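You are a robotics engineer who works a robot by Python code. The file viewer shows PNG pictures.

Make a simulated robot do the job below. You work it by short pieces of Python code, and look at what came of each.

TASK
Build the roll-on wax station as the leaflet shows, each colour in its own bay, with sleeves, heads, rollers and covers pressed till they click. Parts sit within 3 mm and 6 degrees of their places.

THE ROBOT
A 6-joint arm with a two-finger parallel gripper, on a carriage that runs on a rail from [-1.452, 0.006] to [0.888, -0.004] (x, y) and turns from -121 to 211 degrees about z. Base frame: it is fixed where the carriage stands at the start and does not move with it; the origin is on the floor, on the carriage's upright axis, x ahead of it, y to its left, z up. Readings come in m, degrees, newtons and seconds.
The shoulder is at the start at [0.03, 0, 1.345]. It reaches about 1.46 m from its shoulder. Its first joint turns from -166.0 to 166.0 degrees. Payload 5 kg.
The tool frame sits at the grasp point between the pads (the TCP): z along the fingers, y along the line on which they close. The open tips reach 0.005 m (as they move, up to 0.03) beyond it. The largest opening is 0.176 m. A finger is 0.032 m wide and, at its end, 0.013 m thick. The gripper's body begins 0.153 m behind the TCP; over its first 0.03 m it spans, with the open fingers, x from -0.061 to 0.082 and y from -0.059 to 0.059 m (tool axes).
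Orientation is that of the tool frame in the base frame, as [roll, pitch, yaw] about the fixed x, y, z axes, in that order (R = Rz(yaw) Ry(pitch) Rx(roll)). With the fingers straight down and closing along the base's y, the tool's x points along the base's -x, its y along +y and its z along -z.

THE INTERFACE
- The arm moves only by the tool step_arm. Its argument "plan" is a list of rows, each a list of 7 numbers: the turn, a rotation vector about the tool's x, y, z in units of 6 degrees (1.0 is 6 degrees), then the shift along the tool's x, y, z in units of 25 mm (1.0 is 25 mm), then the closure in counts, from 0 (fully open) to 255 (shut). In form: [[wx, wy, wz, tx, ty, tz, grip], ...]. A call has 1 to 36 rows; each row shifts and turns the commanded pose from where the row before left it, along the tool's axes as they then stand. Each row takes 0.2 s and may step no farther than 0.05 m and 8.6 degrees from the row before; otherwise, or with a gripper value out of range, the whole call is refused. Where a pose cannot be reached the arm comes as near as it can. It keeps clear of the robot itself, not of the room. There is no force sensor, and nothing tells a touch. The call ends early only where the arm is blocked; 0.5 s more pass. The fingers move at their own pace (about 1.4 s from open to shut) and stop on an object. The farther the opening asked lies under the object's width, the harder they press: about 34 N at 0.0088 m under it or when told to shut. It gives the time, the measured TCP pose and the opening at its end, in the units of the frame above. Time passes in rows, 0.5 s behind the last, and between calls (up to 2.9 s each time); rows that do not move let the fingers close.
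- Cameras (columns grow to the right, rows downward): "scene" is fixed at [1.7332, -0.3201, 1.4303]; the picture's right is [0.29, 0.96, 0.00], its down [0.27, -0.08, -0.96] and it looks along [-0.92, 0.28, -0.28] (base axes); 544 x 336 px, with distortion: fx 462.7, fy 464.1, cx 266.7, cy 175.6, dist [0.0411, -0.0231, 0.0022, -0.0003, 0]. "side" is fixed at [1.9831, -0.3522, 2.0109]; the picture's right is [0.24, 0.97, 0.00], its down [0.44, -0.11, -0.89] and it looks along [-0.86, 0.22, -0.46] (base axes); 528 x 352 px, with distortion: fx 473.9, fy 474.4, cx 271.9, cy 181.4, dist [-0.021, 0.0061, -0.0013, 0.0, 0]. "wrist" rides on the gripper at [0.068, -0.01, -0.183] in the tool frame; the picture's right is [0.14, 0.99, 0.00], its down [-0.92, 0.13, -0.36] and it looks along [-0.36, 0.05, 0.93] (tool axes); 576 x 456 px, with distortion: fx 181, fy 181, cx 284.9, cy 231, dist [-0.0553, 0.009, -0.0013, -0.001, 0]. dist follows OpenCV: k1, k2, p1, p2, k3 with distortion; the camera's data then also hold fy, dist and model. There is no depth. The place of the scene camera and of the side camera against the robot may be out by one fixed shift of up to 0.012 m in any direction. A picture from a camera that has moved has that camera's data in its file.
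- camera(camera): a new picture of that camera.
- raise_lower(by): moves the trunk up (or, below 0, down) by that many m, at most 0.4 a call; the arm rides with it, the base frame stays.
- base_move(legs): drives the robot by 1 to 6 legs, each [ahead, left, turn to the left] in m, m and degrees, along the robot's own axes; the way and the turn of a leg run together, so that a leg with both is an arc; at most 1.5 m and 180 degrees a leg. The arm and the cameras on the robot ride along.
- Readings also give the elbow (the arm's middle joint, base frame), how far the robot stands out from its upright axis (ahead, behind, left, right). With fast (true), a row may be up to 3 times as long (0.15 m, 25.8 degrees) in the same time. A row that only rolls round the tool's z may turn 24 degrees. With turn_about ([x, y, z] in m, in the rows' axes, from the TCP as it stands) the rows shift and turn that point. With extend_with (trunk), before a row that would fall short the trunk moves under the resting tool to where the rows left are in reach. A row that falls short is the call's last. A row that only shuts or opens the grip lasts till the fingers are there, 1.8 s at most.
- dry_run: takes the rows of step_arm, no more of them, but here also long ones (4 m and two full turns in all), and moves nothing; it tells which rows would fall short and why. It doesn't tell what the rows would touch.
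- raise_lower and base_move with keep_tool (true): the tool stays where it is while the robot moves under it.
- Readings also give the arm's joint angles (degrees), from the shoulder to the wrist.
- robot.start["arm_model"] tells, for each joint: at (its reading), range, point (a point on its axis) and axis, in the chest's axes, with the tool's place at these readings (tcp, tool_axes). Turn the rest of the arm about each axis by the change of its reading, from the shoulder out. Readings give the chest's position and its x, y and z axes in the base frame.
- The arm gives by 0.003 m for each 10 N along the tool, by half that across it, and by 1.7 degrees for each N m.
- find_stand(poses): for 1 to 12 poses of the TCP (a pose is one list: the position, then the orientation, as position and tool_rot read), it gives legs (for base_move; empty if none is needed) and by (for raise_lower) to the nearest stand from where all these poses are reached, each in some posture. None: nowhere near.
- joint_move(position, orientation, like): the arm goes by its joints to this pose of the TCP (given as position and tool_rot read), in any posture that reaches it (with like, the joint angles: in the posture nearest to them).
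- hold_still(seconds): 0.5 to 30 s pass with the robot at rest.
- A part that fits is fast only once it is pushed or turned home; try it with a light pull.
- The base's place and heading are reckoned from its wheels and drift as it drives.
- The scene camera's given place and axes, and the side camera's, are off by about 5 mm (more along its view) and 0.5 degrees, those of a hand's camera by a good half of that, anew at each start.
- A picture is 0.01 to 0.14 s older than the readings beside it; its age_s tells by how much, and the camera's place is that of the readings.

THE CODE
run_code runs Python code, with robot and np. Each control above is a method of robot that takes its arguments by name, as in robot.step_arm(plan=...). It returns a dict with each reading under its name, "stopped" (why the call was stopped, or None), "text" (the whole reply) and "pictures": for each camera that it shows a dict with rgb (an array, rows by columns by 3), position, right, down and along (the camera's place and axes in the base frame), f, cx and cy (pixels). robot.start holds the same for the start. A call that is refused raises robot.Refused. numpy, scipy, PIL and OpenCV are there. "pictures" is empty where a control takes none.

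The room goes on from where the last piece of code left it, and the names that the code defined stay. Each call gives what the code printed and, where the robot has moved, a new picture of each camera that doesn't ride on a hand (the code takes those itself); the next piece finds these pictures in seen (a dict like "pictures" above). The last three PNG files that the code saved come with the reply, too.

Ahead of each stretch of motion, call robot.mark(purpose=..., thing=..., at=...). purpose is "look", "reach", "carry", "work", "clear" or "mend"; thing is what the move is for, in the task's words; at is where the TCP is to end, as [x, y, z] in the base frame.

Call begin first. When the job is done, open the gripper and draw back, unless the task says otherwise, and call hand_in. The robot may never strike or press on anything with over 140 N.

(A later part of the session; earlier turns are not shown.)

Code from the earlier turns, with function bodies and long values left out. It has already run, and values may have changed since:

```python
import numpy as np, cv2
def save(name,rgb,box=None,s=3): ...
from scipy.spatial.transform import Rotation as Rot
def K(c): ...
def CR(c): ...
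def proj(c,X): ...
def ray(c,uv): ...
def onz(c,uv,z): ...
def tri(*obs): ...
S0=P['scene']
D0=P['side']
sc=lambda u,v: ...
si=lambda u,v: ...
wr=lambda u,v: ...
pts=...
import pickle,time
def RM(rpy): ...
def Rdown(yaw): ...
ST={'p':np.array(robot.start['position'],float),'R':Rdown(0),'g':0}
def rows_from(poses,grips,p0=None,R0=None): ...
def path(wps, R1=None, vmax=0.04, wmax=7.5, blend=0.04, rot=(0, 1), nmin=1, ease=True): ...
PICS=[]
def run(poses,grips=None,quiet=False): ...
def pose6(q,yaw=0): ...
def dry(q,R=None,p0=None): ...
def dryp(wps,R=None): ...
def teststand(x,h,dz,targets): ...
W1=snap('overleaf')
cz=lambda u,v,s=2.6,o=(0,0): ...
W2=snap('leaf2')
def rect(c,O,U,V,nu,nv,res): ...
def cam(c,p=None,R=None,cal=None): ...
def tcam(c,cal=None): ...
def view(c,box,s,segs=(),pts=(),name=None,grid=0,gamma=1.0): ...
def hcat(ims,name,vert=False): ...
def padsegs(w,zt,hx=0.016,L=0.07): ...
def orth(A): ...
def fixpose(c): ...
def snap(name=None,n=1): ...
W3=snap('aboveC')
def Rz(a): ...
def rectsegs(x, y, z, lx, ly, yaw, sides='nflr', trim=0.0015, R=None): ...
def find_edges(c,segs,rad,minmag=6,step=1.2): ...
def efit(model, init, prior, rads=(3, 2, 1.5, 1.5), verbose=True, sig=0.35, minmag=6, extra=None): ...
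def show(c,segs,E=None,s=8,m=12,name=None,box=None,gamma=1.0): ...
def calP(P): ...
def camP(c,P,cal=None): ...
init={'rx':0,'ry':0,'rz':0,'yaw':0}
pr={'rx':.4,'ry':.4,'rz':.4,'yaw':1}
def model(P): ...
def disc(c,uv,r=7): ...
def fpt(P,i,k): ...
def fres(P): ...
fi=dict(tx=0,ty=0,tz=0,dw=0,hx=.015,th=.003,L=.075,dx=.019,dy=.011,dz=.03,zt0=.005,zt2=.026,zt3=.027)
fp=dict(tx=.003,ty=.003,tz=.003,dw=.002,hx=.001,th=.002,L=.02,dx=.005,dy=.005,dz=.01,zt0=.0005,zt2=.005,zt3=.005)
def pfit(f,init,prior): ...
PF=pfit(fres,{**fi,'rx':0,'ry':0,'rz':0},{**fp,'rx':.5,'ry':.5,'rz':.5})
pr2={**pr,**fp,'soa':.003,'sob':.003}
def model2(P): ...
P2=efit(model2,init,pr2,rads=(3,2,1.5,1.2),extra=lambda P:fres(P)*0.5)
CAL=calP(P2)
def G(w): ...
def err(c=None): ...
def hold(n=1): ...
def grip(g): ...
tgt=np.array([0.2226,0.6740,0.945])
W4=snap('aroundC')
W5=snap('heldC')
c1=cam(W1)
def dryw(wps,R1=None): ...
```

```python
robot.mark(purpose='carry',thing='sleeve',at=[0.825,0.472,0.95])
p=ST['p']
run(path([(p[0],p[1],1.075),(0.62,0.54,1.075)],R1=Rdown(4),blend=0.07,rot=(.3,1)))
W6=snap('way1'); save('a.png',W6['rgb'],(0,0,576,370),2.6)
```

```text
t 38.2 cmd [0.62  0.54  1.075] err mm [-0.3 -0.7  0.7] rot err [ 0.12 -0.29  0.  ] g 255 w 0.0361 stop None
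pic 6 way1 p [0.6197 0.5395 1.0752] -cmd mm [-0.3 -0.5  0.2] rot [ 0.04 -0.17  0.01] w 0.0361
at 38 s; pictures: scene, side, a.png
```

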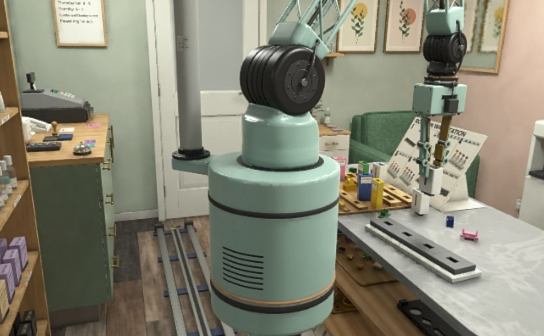

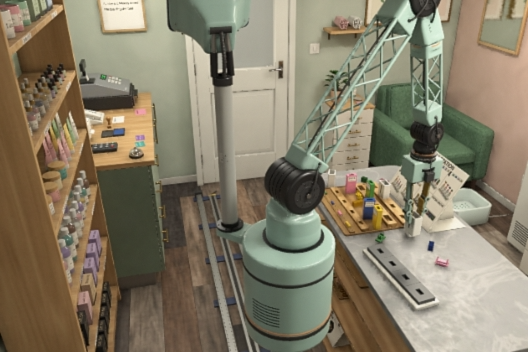

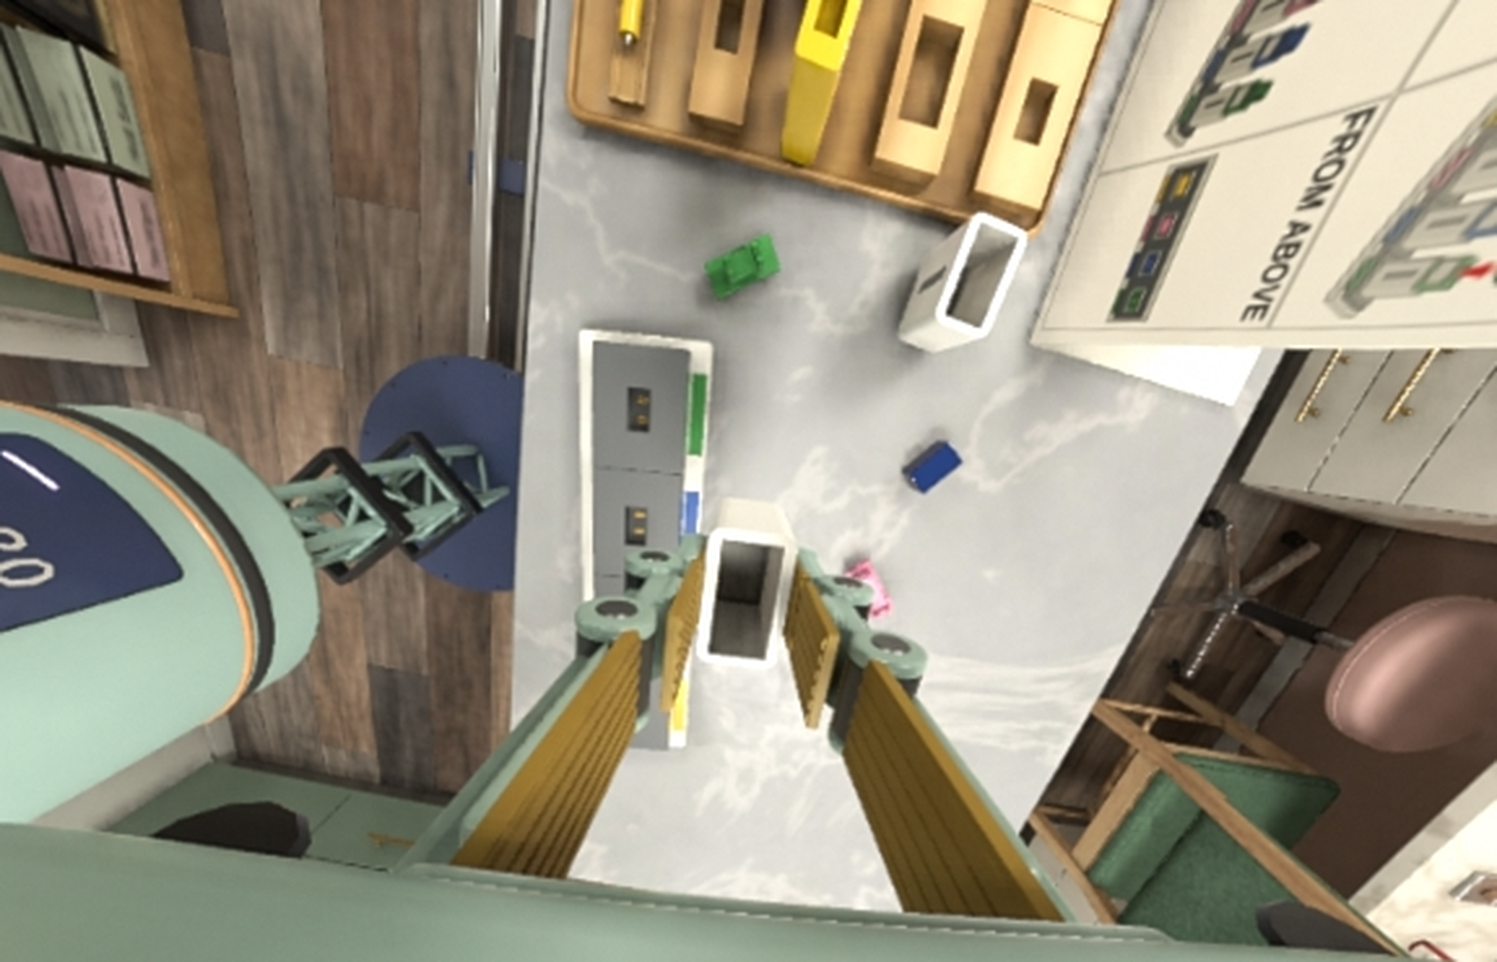

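```python
wp=[(0.80,0.485,1.06),(0.826,0.472,1.005)]
print(dryw(wp,Rdown(6.3)))
run(path(wp,R1=Rdown(6.3),blend=0.06))
W7=snap('above4'); save('a.png',W7['rgb'],(0,0,576,370),2.6)
hcat([view(seen['scene'],(400,170,500,300),6),view(seen['side'],(360,200,460,330),6)],'b.png') if False else None
```

```text
every row is in reach
t 40.3 cmd [0.826 0.472 1.005] err mm [0.5 0.6 1.4] rot err [-0.08 -0.21  0.1 ] g 255 w 0.0361 stop None
pic 7 above4 p [0.8258 0.4747 1.0061] -cmd mm [-0.2  2.7  1.1] rot [-0.34 -0.14  0.09] w 0.0361
at 40 s; pictures: scene, side, a.png
```

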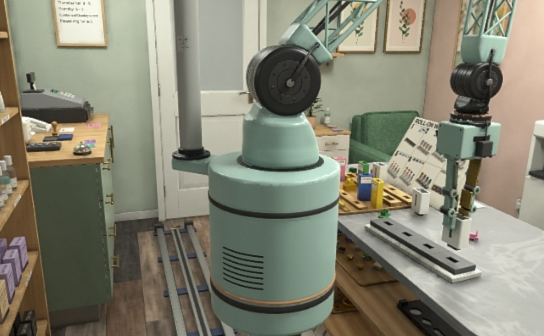

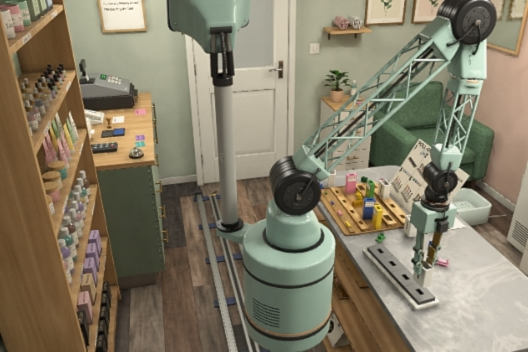

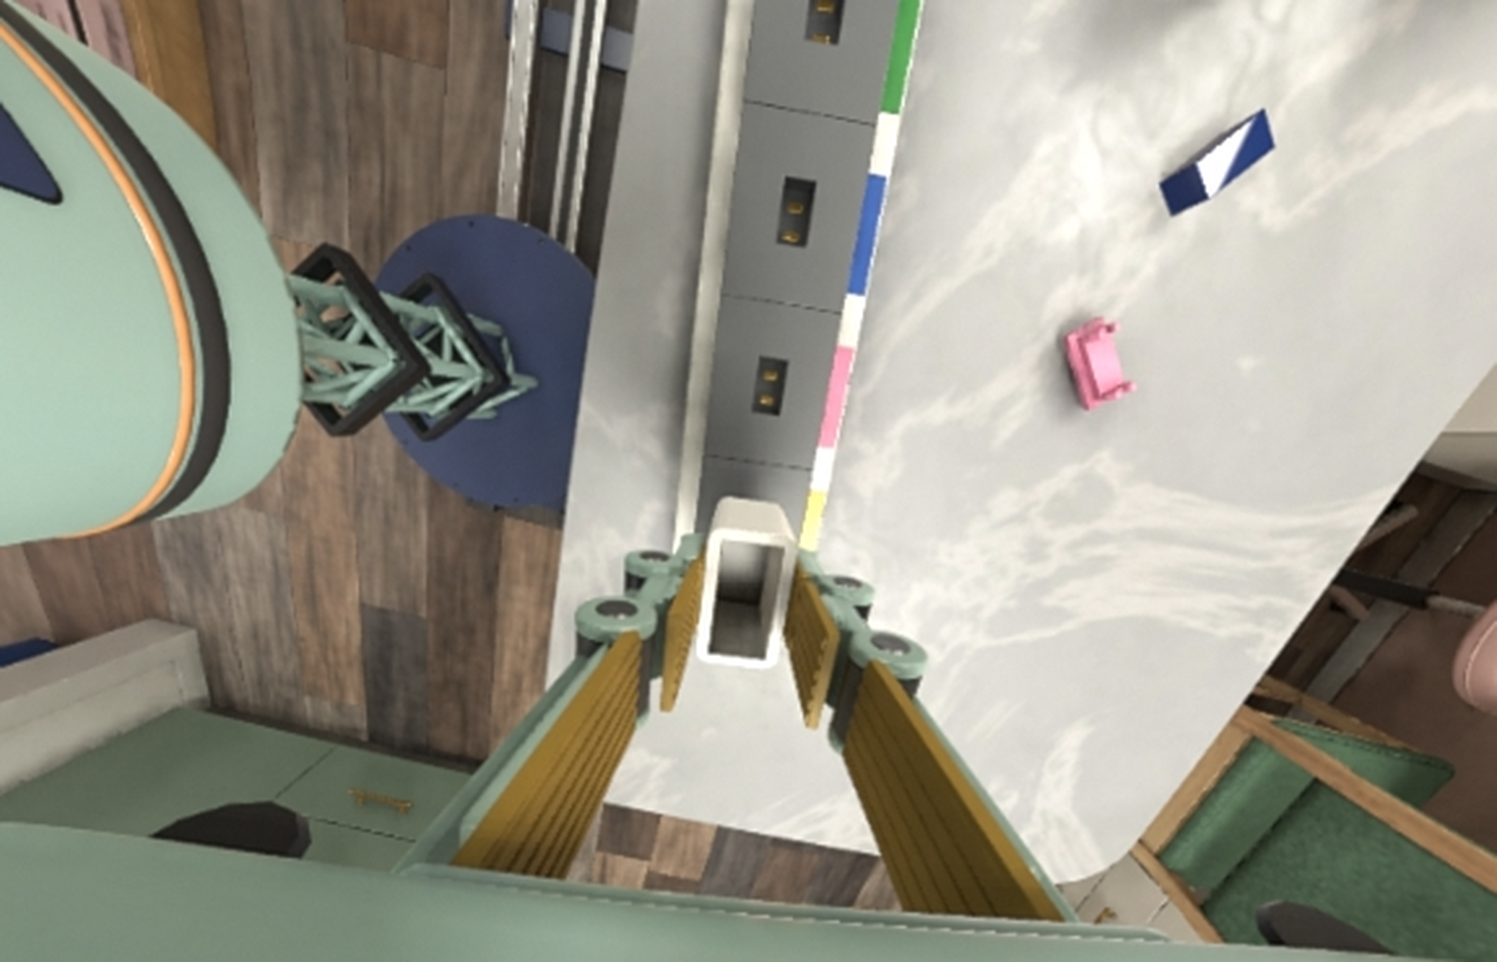

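```python
c6,c7=cam(W6),cam(W7)
print(tri((c6,cz(639,409)),(c7,cz(824,8))),tri((c6,cz(636,525)),(c7,cz(796,212))))
for z in (.872,.876):
    X=onz(c7,[cz(784,177),cz(817,180),cz(807,247),cz(776,243),cz(758,356),cz(788,359),cz(780,415),cz(751,412),cz(744,101),cz(876,123),cz(721,295),cz(842,313),cz(703,455),cz(813,468)],z); print(X[:4].mean(0),X[4:8].mean(0),np.linalg.norm(X[1]-X[0]),np.linalg.norm(X[2]-X[1])); print(X[8:])
print(onz(c6,[cz(1037,112),cz(930,70),cz(595,342),cz(688,349)],.876))
```

```text
(array([0.5616, 0.4472, 0.8799]), [array([0.3, 0.1]), array([-0.4, -0.4])]) (array([0.649 , 0.457 , 0.8828]), [array([0.4, 0.2]), array([-0.5, -0.4])])
[0.6455 0.4579 0.872 ] [0.7368 0.4669 0.872 ] 0.018241352938291967 0.032425554479383605
[[0.6036 0.4174 0.872 ]
 [0.5952 0.4882 0.872 ]
 [0.6959 0.4267 0.872 ]
 [0.6874 0.4981 0.872 ]
 [0.7871 0.4362 0.872 ]
 [0.7774 0.5074 0.872 ]]
[0.647  0.4579 0.876 ] [0.7371 0.4668 0.876 ] 0.018010384746000963 0.03201498889647575
[[0.6056 0.4179 0.876 ]
 [0.5973 0.4878 0.876 ]
 [0.6967 0.4271 0.876 ]
 [0.6883 0.4976 0.876 ]
 [0.7867 0.4365 0.876 ]
 [0.7772 0.5068 0.876 ]]
[[0.3271 0.6722 0.876 ]
 [0.3227 0.5973 0.876 ]
 [0.5222 0.408  0.876 ]
 [0.5137 0.4753 0.876 ]]
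at 40 s; pictures: none, as the robot has not moved
```

```python
init3={k:v for k,v in P2.items() if k!='_E'}; pr3=dict(pr2)
init3.update(rx=0.3,ry=0,rz=0.3,tx=0,ty=0,tz=0,zt0=.005)
for k in list(init3):
    if k.startswith('_'): init3[k]=0
for i in (4,6,7):
    for k in range(3): init3[f'_p{i}{k}']=0; pr3[f'_p{i}{k}']=.0002; init3[f'_r{i}{k}']=0; pr3[f'_r{i}{k}']=.02
init3.update(bx=.5590,by=.4480,bz=.879,byaw=5.9,pit=.089,ba=.032,bb=.018,ch4x=.322,ch4y=.599,ch3x=.222,ch3y=.600)
pr3.update(bx=.005,by=.005,bz=.005,byaw=1,pit=.002,ba=.002,bb=.002,ch4x=.005,ch4y=.005,ch3x=.005,ch3y=.005)
def slot(P,j): return np.array([P['bx'],P['by'],P['bz']])+Rz(P['byaw'])@[P['pit']*j,0,0]
def hole(P,k,t,sides='nflr'): return rectsegs(P[k+'x'],P[k+'y'],P[t+'z'],P[t+'a'],P[t+'b'],P['yaw'],sides)
def slsegs(P,j,sides='nflr'): return rectsegs(*slot(P,j),P['ba'],P['bb'],P['byaw'],sides)
def model3(P):
    o=model(P)
    o[0][1].extend(slsegs(P,0)+slsegs(P,1)+hole(P,'ch3','ch'))
    o.append((camP(W4,P),hole(P,'sh1','sh')+hole(P,'sh4','sh')+hole(P,'hh2','hh')+hole(P,'hh3','hh')+hole(P,'B','si')+hole(P,'C','si')+hole(P,'G','gi')+hole(P,'ch3','ch','nlr')))
    o.append((camP(W6,P),hole(P,'sh4','sh')+hole(P,'ch4','ch')+slsegs(P,0)+slsegs(P,1)))
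    o.append((camP(W7,P),slsegs(P,0,'flr')+slsegs(P,1)+slsegs(P,2)))
    return o
t0=time.time()
P3=efit(model3,init3,pr3,rads=(4,2.5,1.5,1.2),extra=lambda P:fres(P)*0.4); print(time.time()-t0)
print({k:round(float(v)*(1e3 if 'p' in k else 1),2) for k,v in P3.items() if k.startswith('_') and k!='_E'})
for (c,s),e,n in list(zip(model3(P3),P3['_E'],'aaaabc'))[3:]: show(c,s,e,s=5,name=n+'.png')
```

```text
n 2122 med px 0.11 rx=0.1847(0.0570) ry=-0.0393(0.0605) rz=0.1440(0.0322) yaw=-0.3075(0.1263) sh1x=0.0228(0.0006) sh1y=0.6755(0.0003) sh4x=0.3238(0.0006) sh4y=0.6735(0.0003) ch1x=0.0235(0.0006) ch1y=0.6008(0.0004) hh1x=0.0224(0.0007) hh1y=0.4706(0.0007) hh2x=0.1225(0.0006) hh2y=0.4700(0.0007) hh3x=0.2222(0.0006) hh3y=0.4696(0.0007) Bx=0.1239(0.0005) By=0.6751(0.0002) Cx=0.2237(0.0005) Cy=0.6744(0.0002) Gx=0.1236(0.0005) Gy=0.5999(0.0004) shz=0.8711(0.0012) sha=0.0330(0.0002) shb=0.0188(0.0001) chz=0.8776(0.0014) cha=0.0526(0.0002) chb=0.0266(0.0001) hhz=0.8704(0.0015) hha=0.0287(0.0002) hhb=0.0146(0.0001) siz=0.9482(0.0012) sia=0.0506(0.0002) sib=0.0244(0.0001) giz=0.9586(0.0014) gia=0.0265(0.0002) gib=0.0126(0.0001) tx=0.0005(0.0005) ty=-0.0005(0.0002) tz=0.0011(0.0012) dw=0.0055(0.0008) hx=0.0158(0.0002) th=0.0042(0.0004) L=0.0939(0.0010) dx=0.0175(0.0005) dy=0.0160(0.0007) dz=0.0480(0.0015) zt0=0.0049(0.0005) zt2=0.0303(0.0009) zt3=0.0307(0.0009) soa=0.0600(0.0030) sob=0.0363(0.0030) bx=0.5623(0.0006) by=0.4482(0.0003) bz=0.8847(0.0013) byaw=6.0990(0.0806) pit=0.0882(0.0002) ba=0.0310(0.0002) bb=0.0170(0.0002) ch4x=0.3252(0.0008) ch4y=0.5980(0.0004) ch3x=0.2229(0.0006) ch3y=0.5997(0.0004)
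36.150248765945435
{'_p10': -0.35, '_r10': 0.01, '_p11': 0.12, '_r11': 0.02, '_p12': 0.02, '_r12': -0.02, '_p20': 0.71, '_r20': -0.01, '_p21': -0.52, '_r21': -0.02, '_p22': 0.05, '_r22': 0.02, '_p30': 0.34, '_r30': 0.01, '_p31': 0.43, '_r31': -0.0, '_p32': 0.03, '_r32': 0.0, '_p40': -0.6, '_r40': -0.01, '_p41': -0.03, '_r41': -0.01, '_p42': -0.23, '_r42': -0.01, '_p60': -0.04, '_r60': 0.01, '_p61': 0.16, '_r61': 0.01, '_p62': 0.11, '_r62': -0.0, '_p70': -0.07, '_r70': -0.0, '_p71': -0.15, '_r71': 0.0, '_p72': 0.04, '_r72': 0.01}
at 40 s; pictures: a.png, b.png, c.png
```

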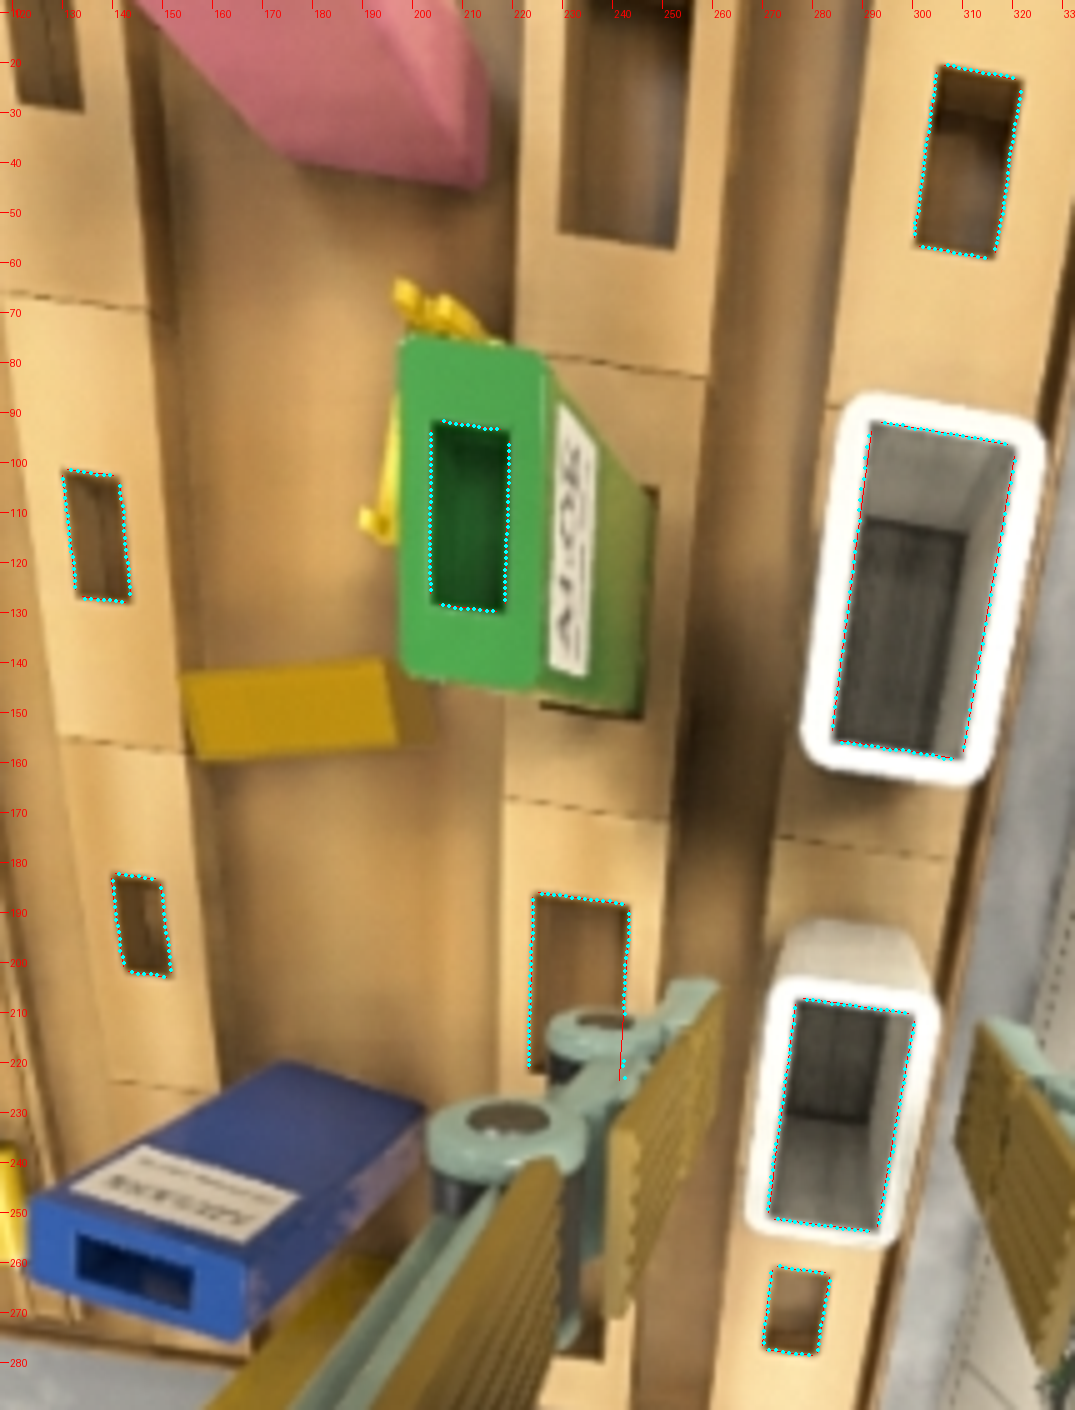

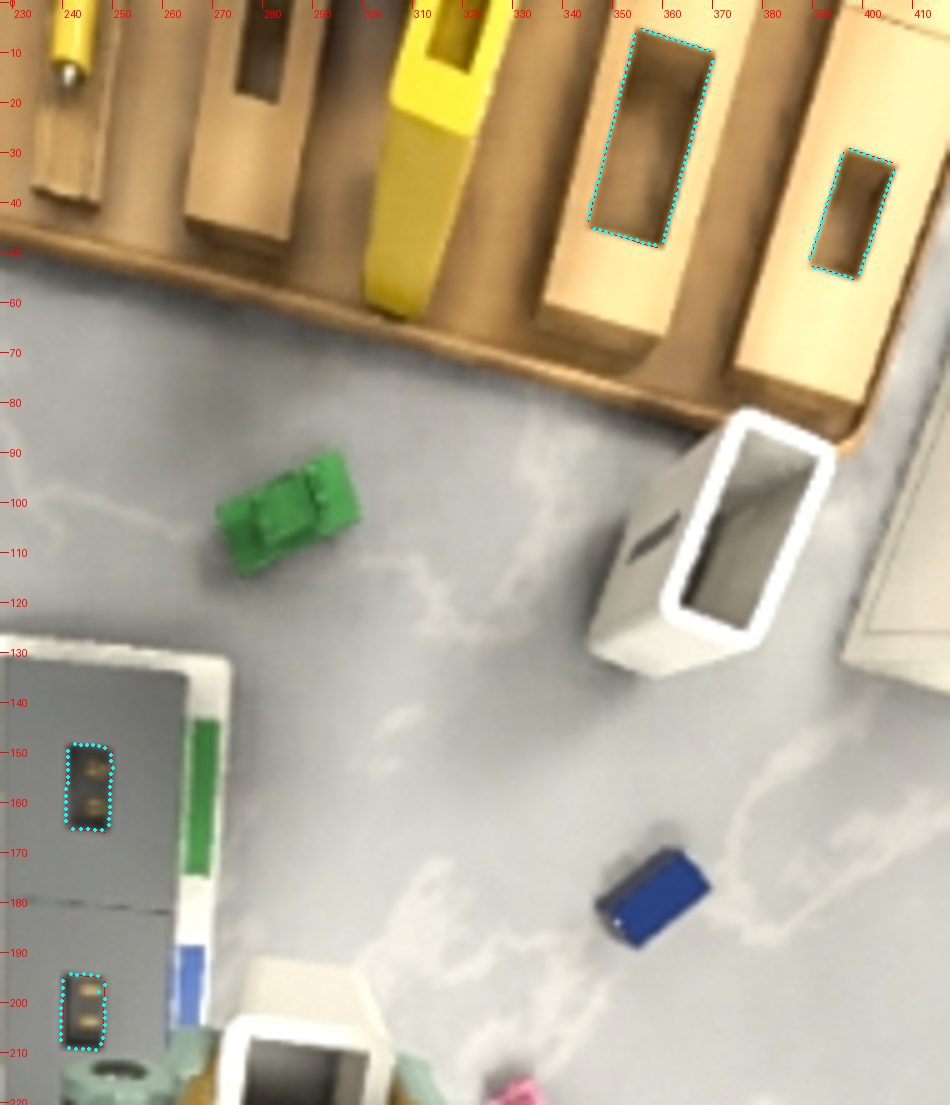

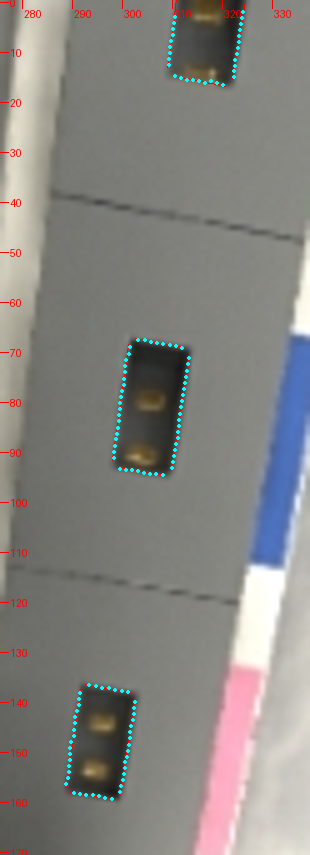

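```python
CAL=calP(P3); BASE={k:P3[k] for k in('bx','by','bz','byaw','pit','ba','bb')}
FL=np.diag([-1.,1,-1])   # part frame (z up) in tool axes at zero yaw
def partT(P,pre=''):  # origin: top centre
    return np.array([P[pre+'x'],P[pre+'y'],P[pre+'z']]),Rot.from_rotvec(np.radians([P[pre+'ax'],P[pre+'ay'],P[pre+'az']])).as_matrix()@FL
def tr(segs,o,R): return [(o+R@np.array(s[0],float),o+R@np.array(s[1],float),*s[2:]) for s in segs]
def sleeve_local(P):
    s=rectsegs(0,0,0,.0506,.0244,0)
    s+=rectsegs(0,0,-P['H'],P['oa'],.036,0,'n',trim=.006)
    s+=rectsegs(0,0,-P['D'],.0506,.0244,0,'f',trim=.003)
    return s
def inhand_sleeve(c,free=None,z0=-.004,**kw):
    c.setdefault('_f',np.asarray(c['rgb']).astype(np.float32))
    i0=dict(x=0,y=0,z=z0,ax=0,ay=0,az=0,H=.077,D=.068,oa=.060); i0.update(kw); p=dict(x=.003,y=.002,z=.003,ax=.2,ay=.3,az=.5); p.update(free or {})
    m=lambda P:[(tcam(c),tr(sleeve_local(P),*partT(P)))]
    P=efit(m,i0,p); return P,show(*m(P)[0],P['_E'][0],s=8)
ims=[]
for c in (W4,W5,W6,W7):
    P,im=inhand_sleeve(c,dict(H=.005,D=.008,ay=.02) if c is W4 else None,**({} if c is W4 else dict(H=HS,D=DS))); ims.append(im)
    if c is W4: HS,DS=P['H'],P['D']
hcat(ims,'a.png'); IH=P
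print([slot(BASE,j) for j in range(4)])
```

```text
n 117 med px 0.11 x=-0.0018(0.0003) y=-0.0008(0.0001) z=-0.0039(0.0007) ax=-0.0043(0.1995) ay=-0.0002(0.0200) az=0.1888(0.2965) H=0.0741(0.0018) D=0.0629(0.0008)
n 116 med px 0.16 x=-0.0015(0.0003) y=-0.0000(0.0001) z=-0.0032(0.0007) ax=-0.0069(0.1995) ay=-0.0814(0.1580) az=0.0006(0.3121)
n 116 med px 0.15 x=-0.0015(0.0003) y=-0.0000(0.0001) z=-0.0032(0.0007) ax=-0.0048(0.1995) ay=0.0149(0.1582) az=0.0157(0.2964)
n 116 med px 0.19 x=-0.0013(0.0003) y=-0.0001(0.0001) z=-0.0036(0.0007) ax=-0.0114(0.1996) ay=-0.0170(0.1576) az=0.0401(0.3150)
[array([0.5623, 0.4482, 0.8847]), array([0.65  , 0.4576, 0.8847]), array([0.7378, 0.467 , 0.8847]), array([0.8255, 0.4764, 0.8847])]
at 40 s; pictures: a.png
```

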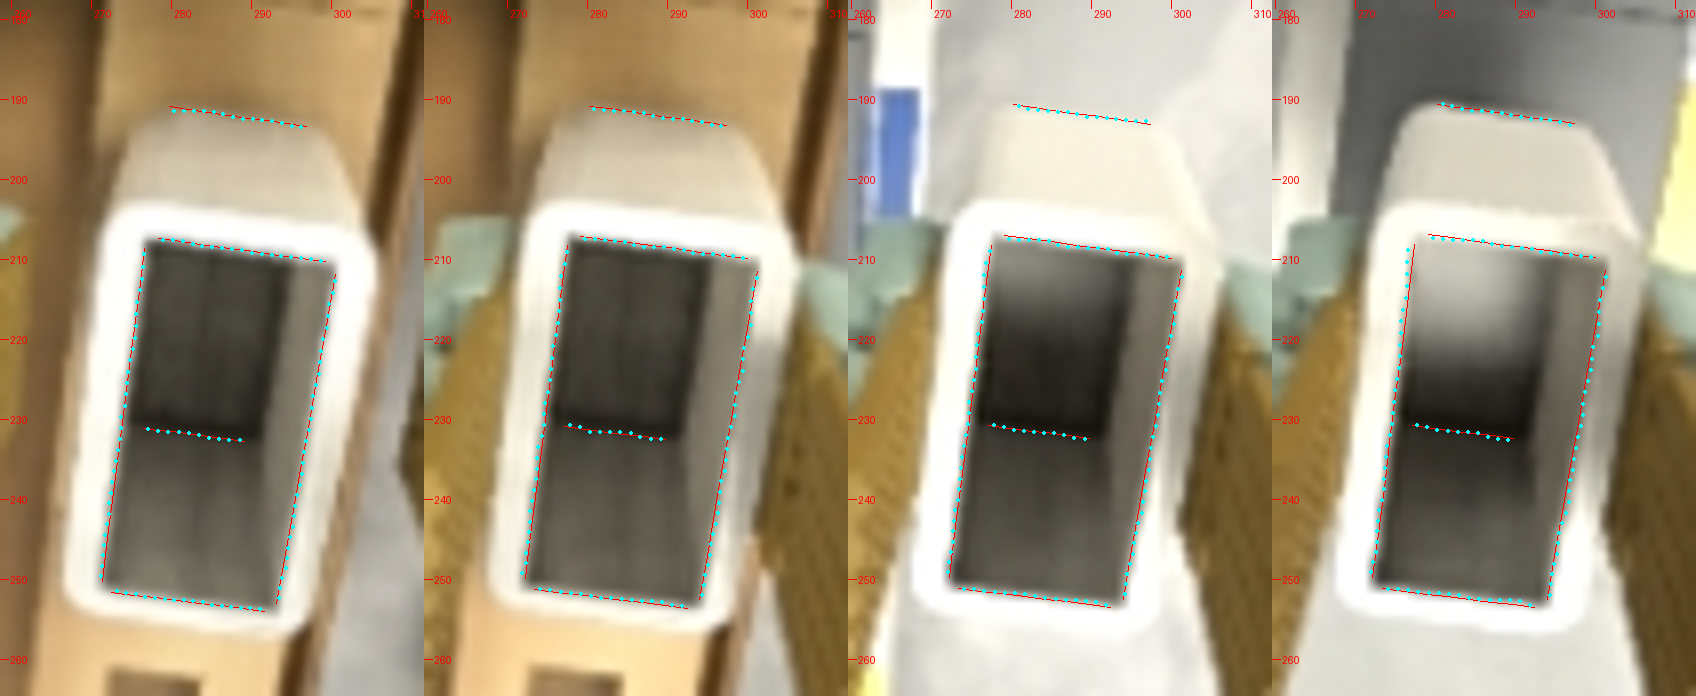

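```python
def boxsegs(o,R,lx,ly,z0,z1):
    s=rectsegs(0,0,z0,lx,ly,0,trim=0)+rectsegs(0,0,z1,lx,ly,0,trim=0)+[((a*lx/2,b*ly/2,z0),(a*lx/2,b*ly/2,z1)) for a in(-1,1) for b in(-1,1)]
    return tr(s,np.array(o,float),R)
def camc(c): 
    c.setdefault('_f',np.asarray(c['rgb']).astype(np.float32)); return cam(c)
def fitrect(cs,x,y,z,a,b,yaw,sides='nflr',free=None,rads=(4,2.5,1.5,1.2),s=8,name=None):
    i0=dict(x=x,y=y,z=z,a=a,b=b,yaw=yaw); p=dict(x=.004,y=.004,z=.004,yaw=3); p.update(free or {}); p={k:v for k,v in p.items() if v}
    cc=[camc(c) for c in cs]; sd=sides if isinstance(sides,list) else [sides]*len(cs)
    m=lambda P:[(c,rectsegs(P['x'],P['y'],P['z'],P['a'],P['b'],P['yaw'],q)) for c,q in zip(cc,sd)]
    P=efit(m,i0,p,rads=rads)
    if name: hcat([show(c,sg,e,s=s) for (c,sg),e in zip(m(P),P['_E'])],name)
    return P
print(onz(camc(W6),[cz(979,222),cz(1019,238),cz(980,329),cz(945,315)],.937))
PD=fitrect([W1,W2,W3,W6],.4435,.6490,.938,.0506,.0244,-4,name='a.png')
hcat([view(seen['scene'],(435,195,485,275),12,grid=10),view(S0,(400,175,445,225),12,grid=10)],'b.png')
```

```text
[[0.4185 0.6353 0.937 ]
 [0.4204 0.6612 0.937 ]
 [0.4708 0.6556 0.937 ]
 [0.4686 0.6318 0.937 ]]
n 201 med px 0.15 x=0.4446(0.0002) y=0.6457(0.0001) z=0.9379(0.0002) yaw=-5.7517(0.4277)
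at 40 s; pictures: a.png, b.png
```

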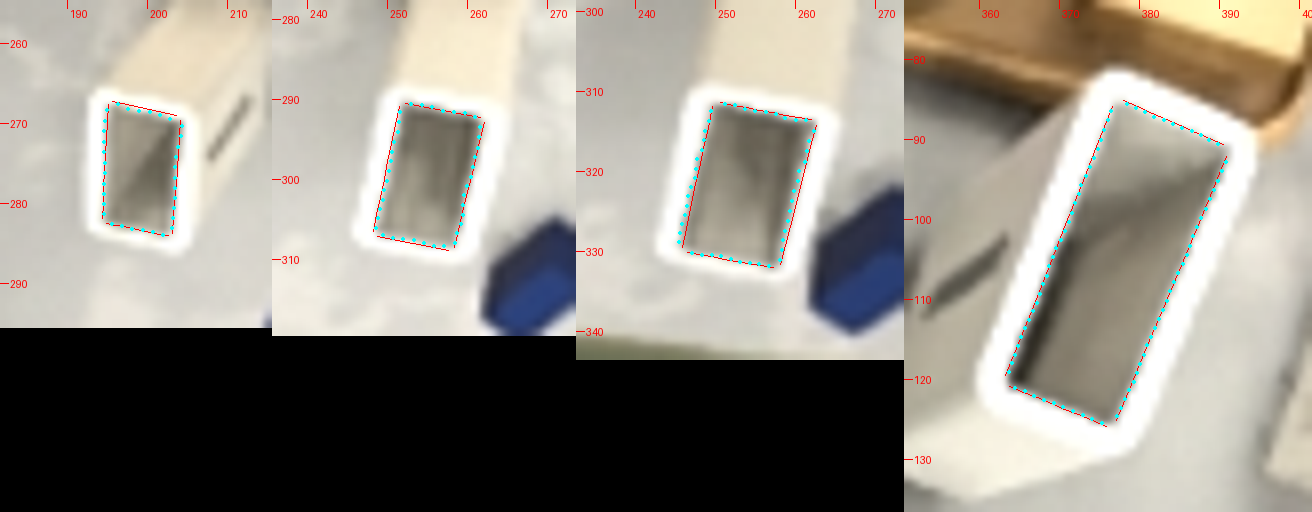

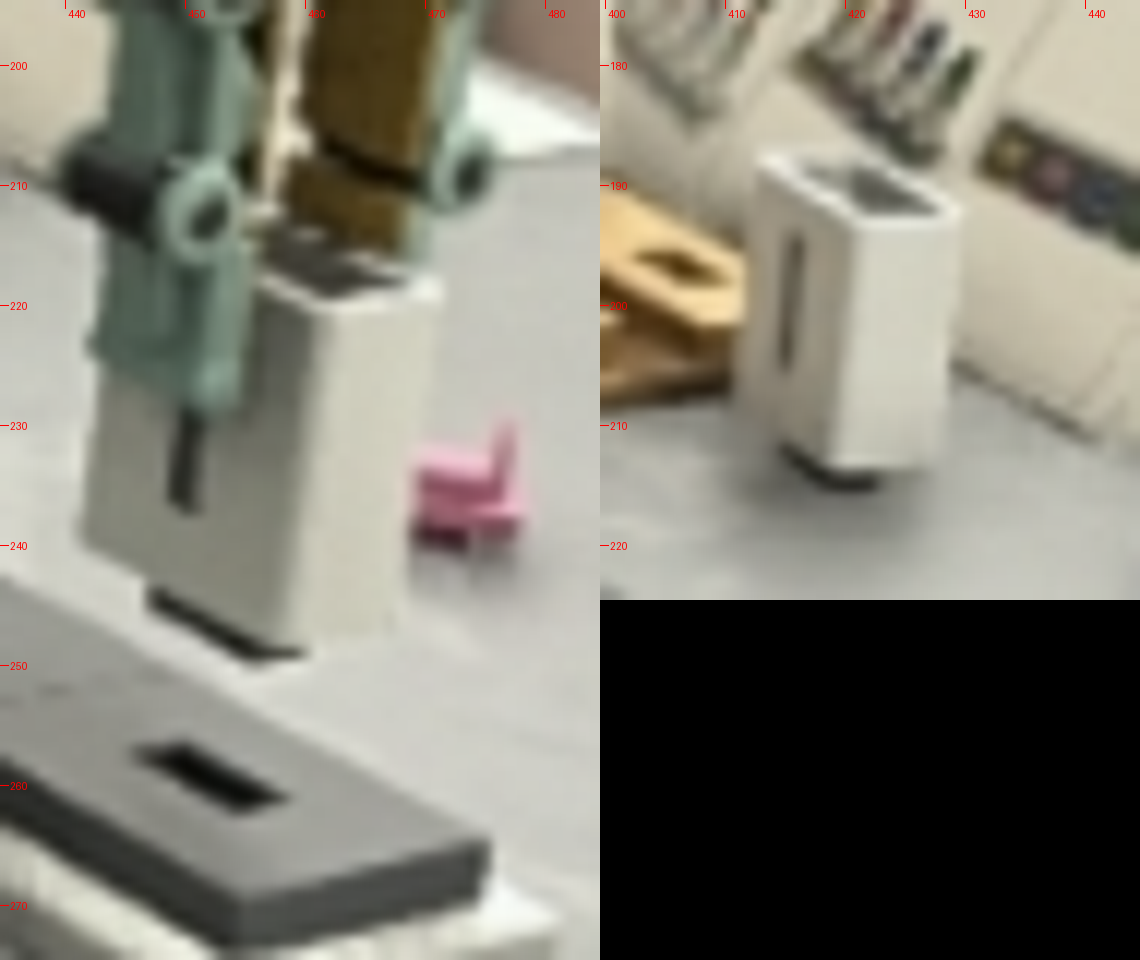

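```python
def base_in(c,js,B=None,name=None):
    B=B or BASE; cc=camc(c)
    m=lambda P:[(cc,sum([slsegs(P,j) for j in js],[]))]
    P=efit(m,dict(B),dict(bx=.002,by=.002,byaw=.1,bz=.0005),rads=(3,1.5,1.2))
    if name: show(*m(P)[0],P['_E'][0],s=5,name=name)
    return P
def held_pt(c,H,d):
    o,R=partT(H); return c['p']+c['R']@(o+R@[0,0,-d])
def aim(c,H,d,target,yaw,rotfix=0.0):
    # commanded pose that brings the held part's point (d under its top) to target
    Rp=c['R']@partT(H)[1]; Rw=Rz(yaw)
    dR=Rot.from_matrix(Rw@Rp.T).as_rotvec(); 
    dRm=Rot.from_rotvec(dR*np.array([rotfix,rotfix,1])).as_matrix()
    X=held_pt(c,H,d); newp=np.array(target)-dRm@(X-c['p'])
    return c['pc']+(newp-c['p']),dRm@c['Rc'],np.degrees(dR)
B7=base_in(W7,[1,2])
q,Q,dr=aim(W7,IH,.088,slot(B7,3)+[0,0,.004],B7['byaw'],1.0); print(q,dr,held_pt(W7,IH,.088),slot(B7,3))
run(path([q],R1=Q,vmax=0.015))
W8=snap('pre4'); B8=base_in(W8,[1,2],name='a.png'); IH,im=inhand_sleeve(W8,H=HS,D=DS)
print('plug - slot mm',(held_pt(W8,IH,.088)-slot(B8,3))*1e3)
```

```text
n 100 med px 0.07 bx=0.5624(0.0002) by=0.4485(0.0002) byaw=6.0890(0.0816) bz=0.8846(0.0004)
[0.8245 0.4738 0.9719] [ 0.3249  0.1579 -0.2649] [0.8273 0.4743 0.9217] [0.8256 0.4765 0.8846]
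t 41.2 cmd [0.8245 0.4738 0.9719] err mm [1.  1.3 1.9] rot err [ 0.16 -0.    0.26] g 255 w 0.0361 stop None
pic 8 pre4 p [0.8248 0.4759 0.9718] -cmd mm [ 0.3  2.1 -0.2] rot [0.03 0.06 0.35] w 0.0361
n 112 med px 0.07 bx=0.5628(0.0002) by=0.4492(0.0002) byaw=6.0512(0.0757) bz=0.8845(0.0004)
n 117 med px 0.18 x=-0.0012(0.0003) y=-0.0001(0.0001) z=-0.0040(0.0007) ax=-0.0117(0.1996) ay=-0.0865(0.1567) az=0.1052(0.3128)
plug - slot mm [-0.2816 -0.5945  3.2096]
at 41 s; pictures: scene, side, a.png
```

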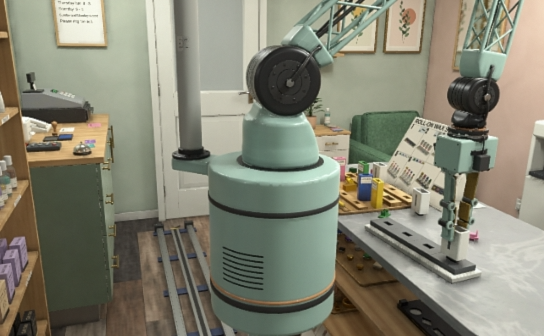

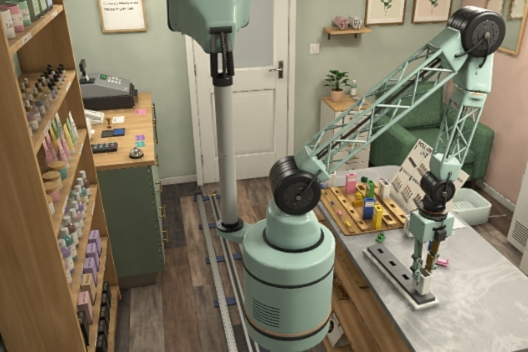

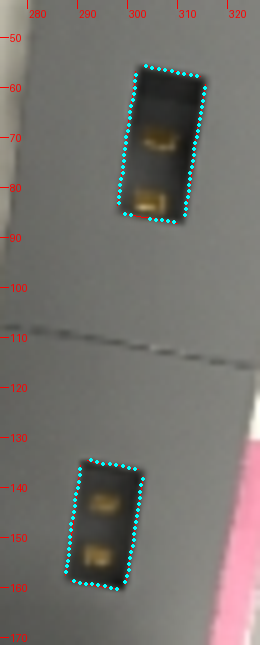

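```python
q,Q,dr=aim(W8,IH,.088,slot(B8,3)+[0,0,.002],B8['byaw']); print(q,dr)
ps=[(q,Q)]+[(q-[0,0,d],Q) for d in (.003,.006,.008)]
run(ps)
W9=snap('in4'); B9=base_in(W9,[1,2]); IH9,im=inhand_sleeve(W9,H=HS,D=DS); im.save('a.png')
print('plug - slot mm',(held_pt(W9,IH9,.088)-slot(B9,3))*1e3)
```

```text
[0.8248 0.4744 0.9707] [-0.3766 -0.1372 -0.2263]
t 42.2 cmd [0.8248 0.4744 0.9627] err mm [-0.8  2.4  1.2] rot err [0.05 0.08 0.19] g 255 w 0.0361 stop None
pic 9 in4 p [0.8232 0.4773 0.9633] -cmd mm [-1.6  3.   0.6] rot [-0.09  0.09  0.07] w 0.0361
n 118 med px 0.08 bx=0.5614(0.0002) by=0.4497(0.0002) byaw=6.0454(0.0738) bz=0.8849(0.0004)
n 117 med px 0.18 x=-0.0012(0.0003) y=-0.0001(0.0001) z=-0.0036(0.0007) ax=-0.0085(0.1996) ay=-0.0393(0.1564) az=0.0755(0.3161)
plug - slot mm [-0.4538  0.1446 -6.0129]
at 42 s; pictures: scene, side, a.png
```

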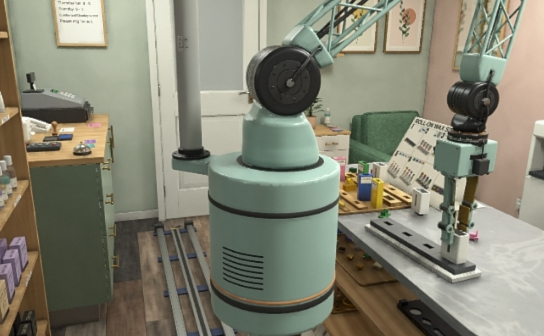

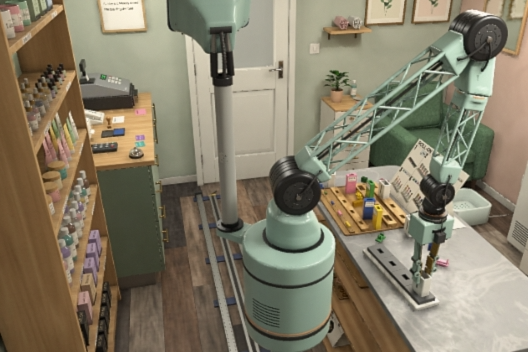

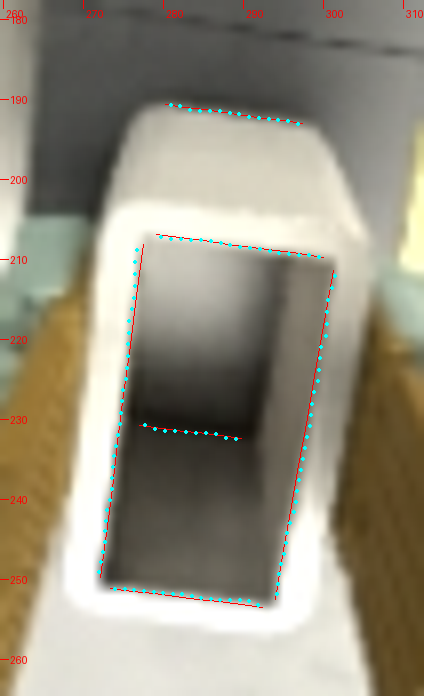

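```python
def base_in(c,js,B=None,name=None,verbose=False):
    B=B or BASE; cc=camc(c)
    m=lambda P:[(cc,sum([slsegs(P,j) for j in js],[]))]
    P=efit(m,dict(B),dict(bx=.002,by=.002,byaw=.1,bz=.002),rads=(3,1.5,1.2),verbose=verbose)
    if name: show(*m(P)[0],P['_E'][0],s=5,name=name)
    return P
def sl_state(c,j,js,z0=-.004):
    B=base_in(c,js); H,im=inhand_sleeve(c,H=HS,D=DS,z0=z0); sh=slot(B,js[-1])-slot(BASE,js[-1])
    print('  plug - slot mm',np.round((held_pt(c,H,.088)-slot(B,j))*1e3,2),' true tcp - cmd',np.round((c['p']-sh-c['pc'])*1e3,2)); return B,H,im
for c in (W7,W8,W9): sl_state(c,3,[1,2])
robot.mark(purpose='work',thing='sleeve',at=[0.825,0.476,0.957])
q=ST['p'].copy(); Q=ST['R'].copy()
run([(q-[0,0,d],Q) for d in (.004,.008,.011,.014)])
W10=snap('press4'); B,H,im=sl_state(W10,3,[1,2]); im.save('a.png')
```

```text
n 116 med px 0.19 x=-0.0013(0.0003) y=-0.0001(0.0001) z=-0.0036(0.0007) ax=-0.0114(0.1996) ay=-0.0170(0.1576) az=0.0401(0.3150)
  plug - slot mm [ 1.77 -2.25 37.34]  true tcp - cmd [-0.24  2.51  1.45]
n 117 med px 0.18 x=-0.0012(0.0003) y=-0.0001(0.0001) z=-0.0040(0.0007) ax=-0.0117(0.1996) ay=-0.0865(0.1567) az=0.1052(0.3128)
  plug - slot mm [-0.16 -0.6   3.66]  true tcp - cmd [-0.14  1.33  0.5 ]
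n 117 med px 0.18 x=-0.0012(0.0003) y=-0.0001(0.0001) z=-0.0036(0.0007) ax=-0.0085(0.1996) ay=-0.0393(0.1564) az=0.0755(0.3161)
  plug - slot mm [-0.53  0.15 -6.26]  true tcp - cmd [-0.78  1.65  0.16]
t 43.2 cmd [0.8248 0.4744 0.9487] err mm [-1.3  2.1 10.1] rot err [0.05 0.08 0.19] g 255 w 0.0361 stop None
pic 10 press4 p [0.8232 0.478  0.9582] -cmd mm [-1.6  3.6  9.4] rot [0.02 0.07 0.21] w 0.0361
n 117 med px 0.21 x=-0.0011(0.0003) y=0.0000(0.0001) z=-0.0044(0.0007) ax=-0.0129(0.1996) ay=-0.2603(0.1546) az=0.0609(0.3174)
  plug - slot mm [ -0.72   0.36 -10.18]  true tcp - cmd [-1.18  1.61  9.43]
at 43 s; pictures: scene, side, a.png
```

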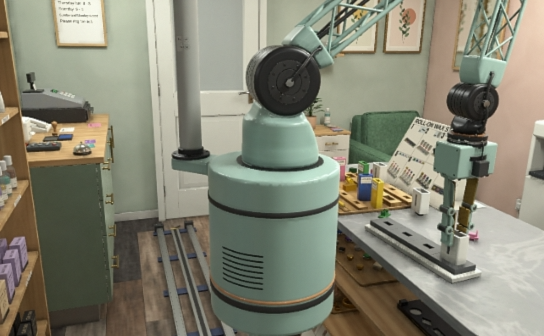

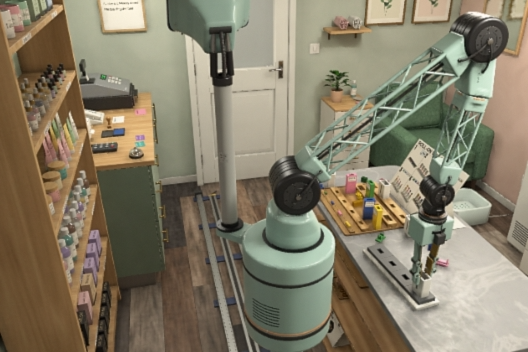

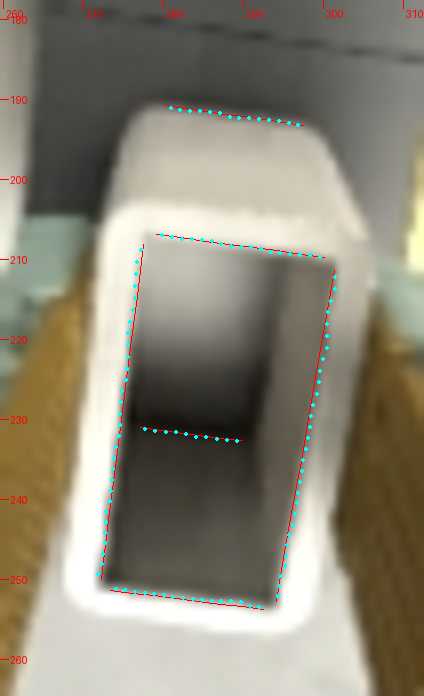

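```python
q=ST['p'].copy()
run([(q+[0,0,d],Q) for d in (.006,.010,.0125)])
W11=snap('pull4'); B,H,im=sl_state(W11,3,[1,2]); im.save('a.png'); print(B['bz'])
sc11=robot.camera(camera='scene')['pictures']['scene']
view(sc11,(430,220,490,285),14,name='b.png',grid=10)
```

```text
t 44.0 cmd [0.8248 0.4744 0.9612] err mm [-1.1  2.4 -2.7] rot err [ 0.06 -0.02  0.29] g 255 w 0.0361 stop None
pic 11 pull4 p [0.8234 0.4784 0.9579] -cmd mm [-1.4  4.  -3.3] rot [-0.03  0.06  0.26] w 0.0361
n 117 med px 0.2 x=-0.0012(0.0003) y=0.0000(0.0001) z=-0.0044(0.0007) ax=-0.0107(0.1996) ay=-0.2122(0.1545) az=0.0441(0.3185)
  plug - slot mm [ -0.66   0.4  -10.48]  true tcp - cmd [-1.15  1.77 -3.38]
0.884825757040286
at 44 s; pictures: scene, side, a.png, b.png
```

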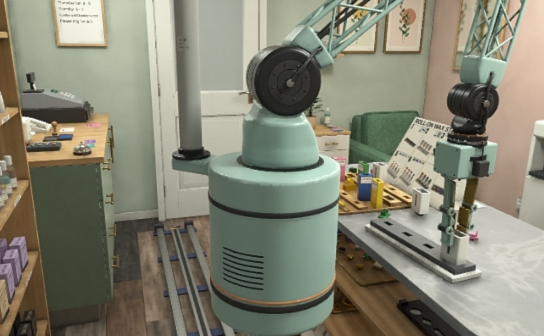

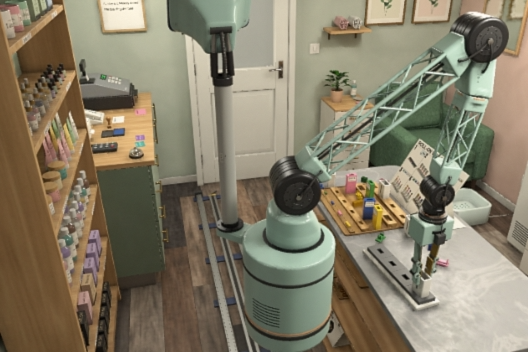

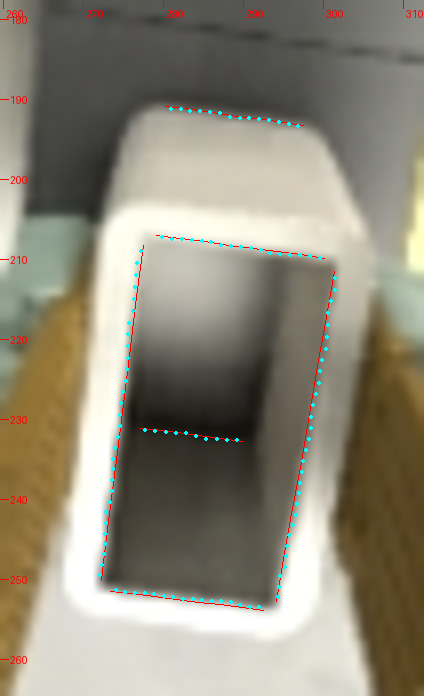

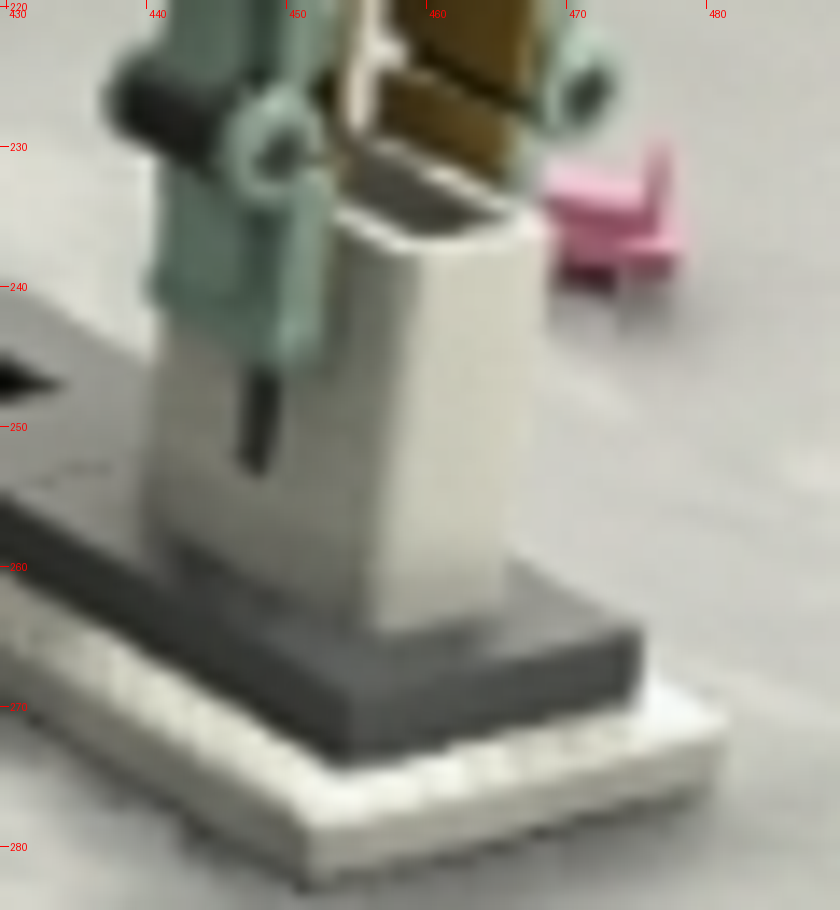

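```python
FREE=[2,3,4,5,6,7,8,9]
def off(q):
    Pp=np.array([PICS[i]['pc'] for i in FREE]); E=np.array([PICS[i]['p']-PICS[i]['pc'] for i in FREE])
    k=lambda a,b:np.exp(-.5*(np.linalg.norm(a[:,None]-b[None],axis=-1)/.3)**2)*1.5**2
    return (k(np.array([q],float),Pp)@np.linalg.solve(k(Pp,Pp)+.7**2*np.eye(len(Pp)),E))[0]
ROFF=Rot.from_rotvec(np.radians([0.1,0,-0.1])).as_matrix()
def Rc(yaw): return ROFF@Rdown(yaw)
def fsnap(name):
    c=snap(name); FREE.append(c['i']); return c
def let_go(dz,wopen):
    q=ST['p']+[0,0,dz]
    return [(q,ST['R'].copy()),(q,ST['R'].copy())],[ST['g'],G(wopen)]
def frompose(p,R,f):
    s=(ST['p'],ST['R']); ST['p'],ST['R']=p,R
    try: return f()
    finally: ST['p'],ST['R']=s
def checked(ps,gs):
    if np.isscalar(gs): gs=[gs]*len(ps)
    t=robot.dry_run(plan=rows_from(ps[:36],gs[:36]))['text']
    if 'every row' not in t: print(t); raise RuntimeError('out of reach')
    return run(ps,gs)
def travel(tgt,yaw,zs,via=(),blend=0.05,slow=0.02,vmax=0.045,R1=None,rot=None):
    # up, across, down; the last stretch is slower
    p=ST['p']; tgt=np.array(tgt,float); R1=Rc(yaw) if R1 is None else R1
    z0,z1=(zs,zs) if np.isscalar(zs) else zs
    wps=[(p[0],p[1],z0),*via,(tgt[0],tgt[1],z1),tgt]
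    L=np.linalg.norm(np.diff(np.array([p,*wps]),axis=0),axis=1); T=L.sum()
    return path(wps,R1=R1,blend=blend,vmax=vmax,rot=rot or (L[0]/T,1-L[-1]/T))
tD=np.array([PD['x'],PD['y'],PD['z']-0.0035])
robot.mark(purpose='clear',thing='sleeve',at=[0.825,0.476,1.02])
ps,gs=let_go(-0.0035,0.058); run(ps,gs)
robot.mark(purpose='reach',thing='sleeve',at=list(map(float,tD)))
checked(travel(tD-off(tD),PD['yaw'],(1.045,1.02),blend=0.04),ST['g'])
c=fsnap('aroundD'); H,im=inhand_sleeve(c,H=HS,D=DS); im.save('a.png')
```

```text
t 44.9 cmd [0.8248 0.4744 0.9577] err mm [-0.3  0.9  0.8] rot err [ 0.06 -0.02  0.19] g 171.0 w 0.0582 stop None
t 48.4 cmd [0.4456 0.6457 0.9352] err mm [-1.   0.8 -0.4] rot err [-0.02 -0.21  0.45] g 171.0 w 0.0582 stop None
pic 12 aroundD p [0.4455 0.6469 0.9332] -cmd mm [-0.1  1.2 -2. ] rot [-0.18 -0.17  0.41] w 0.0582
n 10 med px 0.21 x=-0.0012(0.0009) y=0.0000(0.0005) z=-0.0035(0.0025) ax=-0.0003(0.2000) ay=-0.0579(0.2777) az=0.0243(0.4986)
at 48 s; pictures: scene, side, a.png
```

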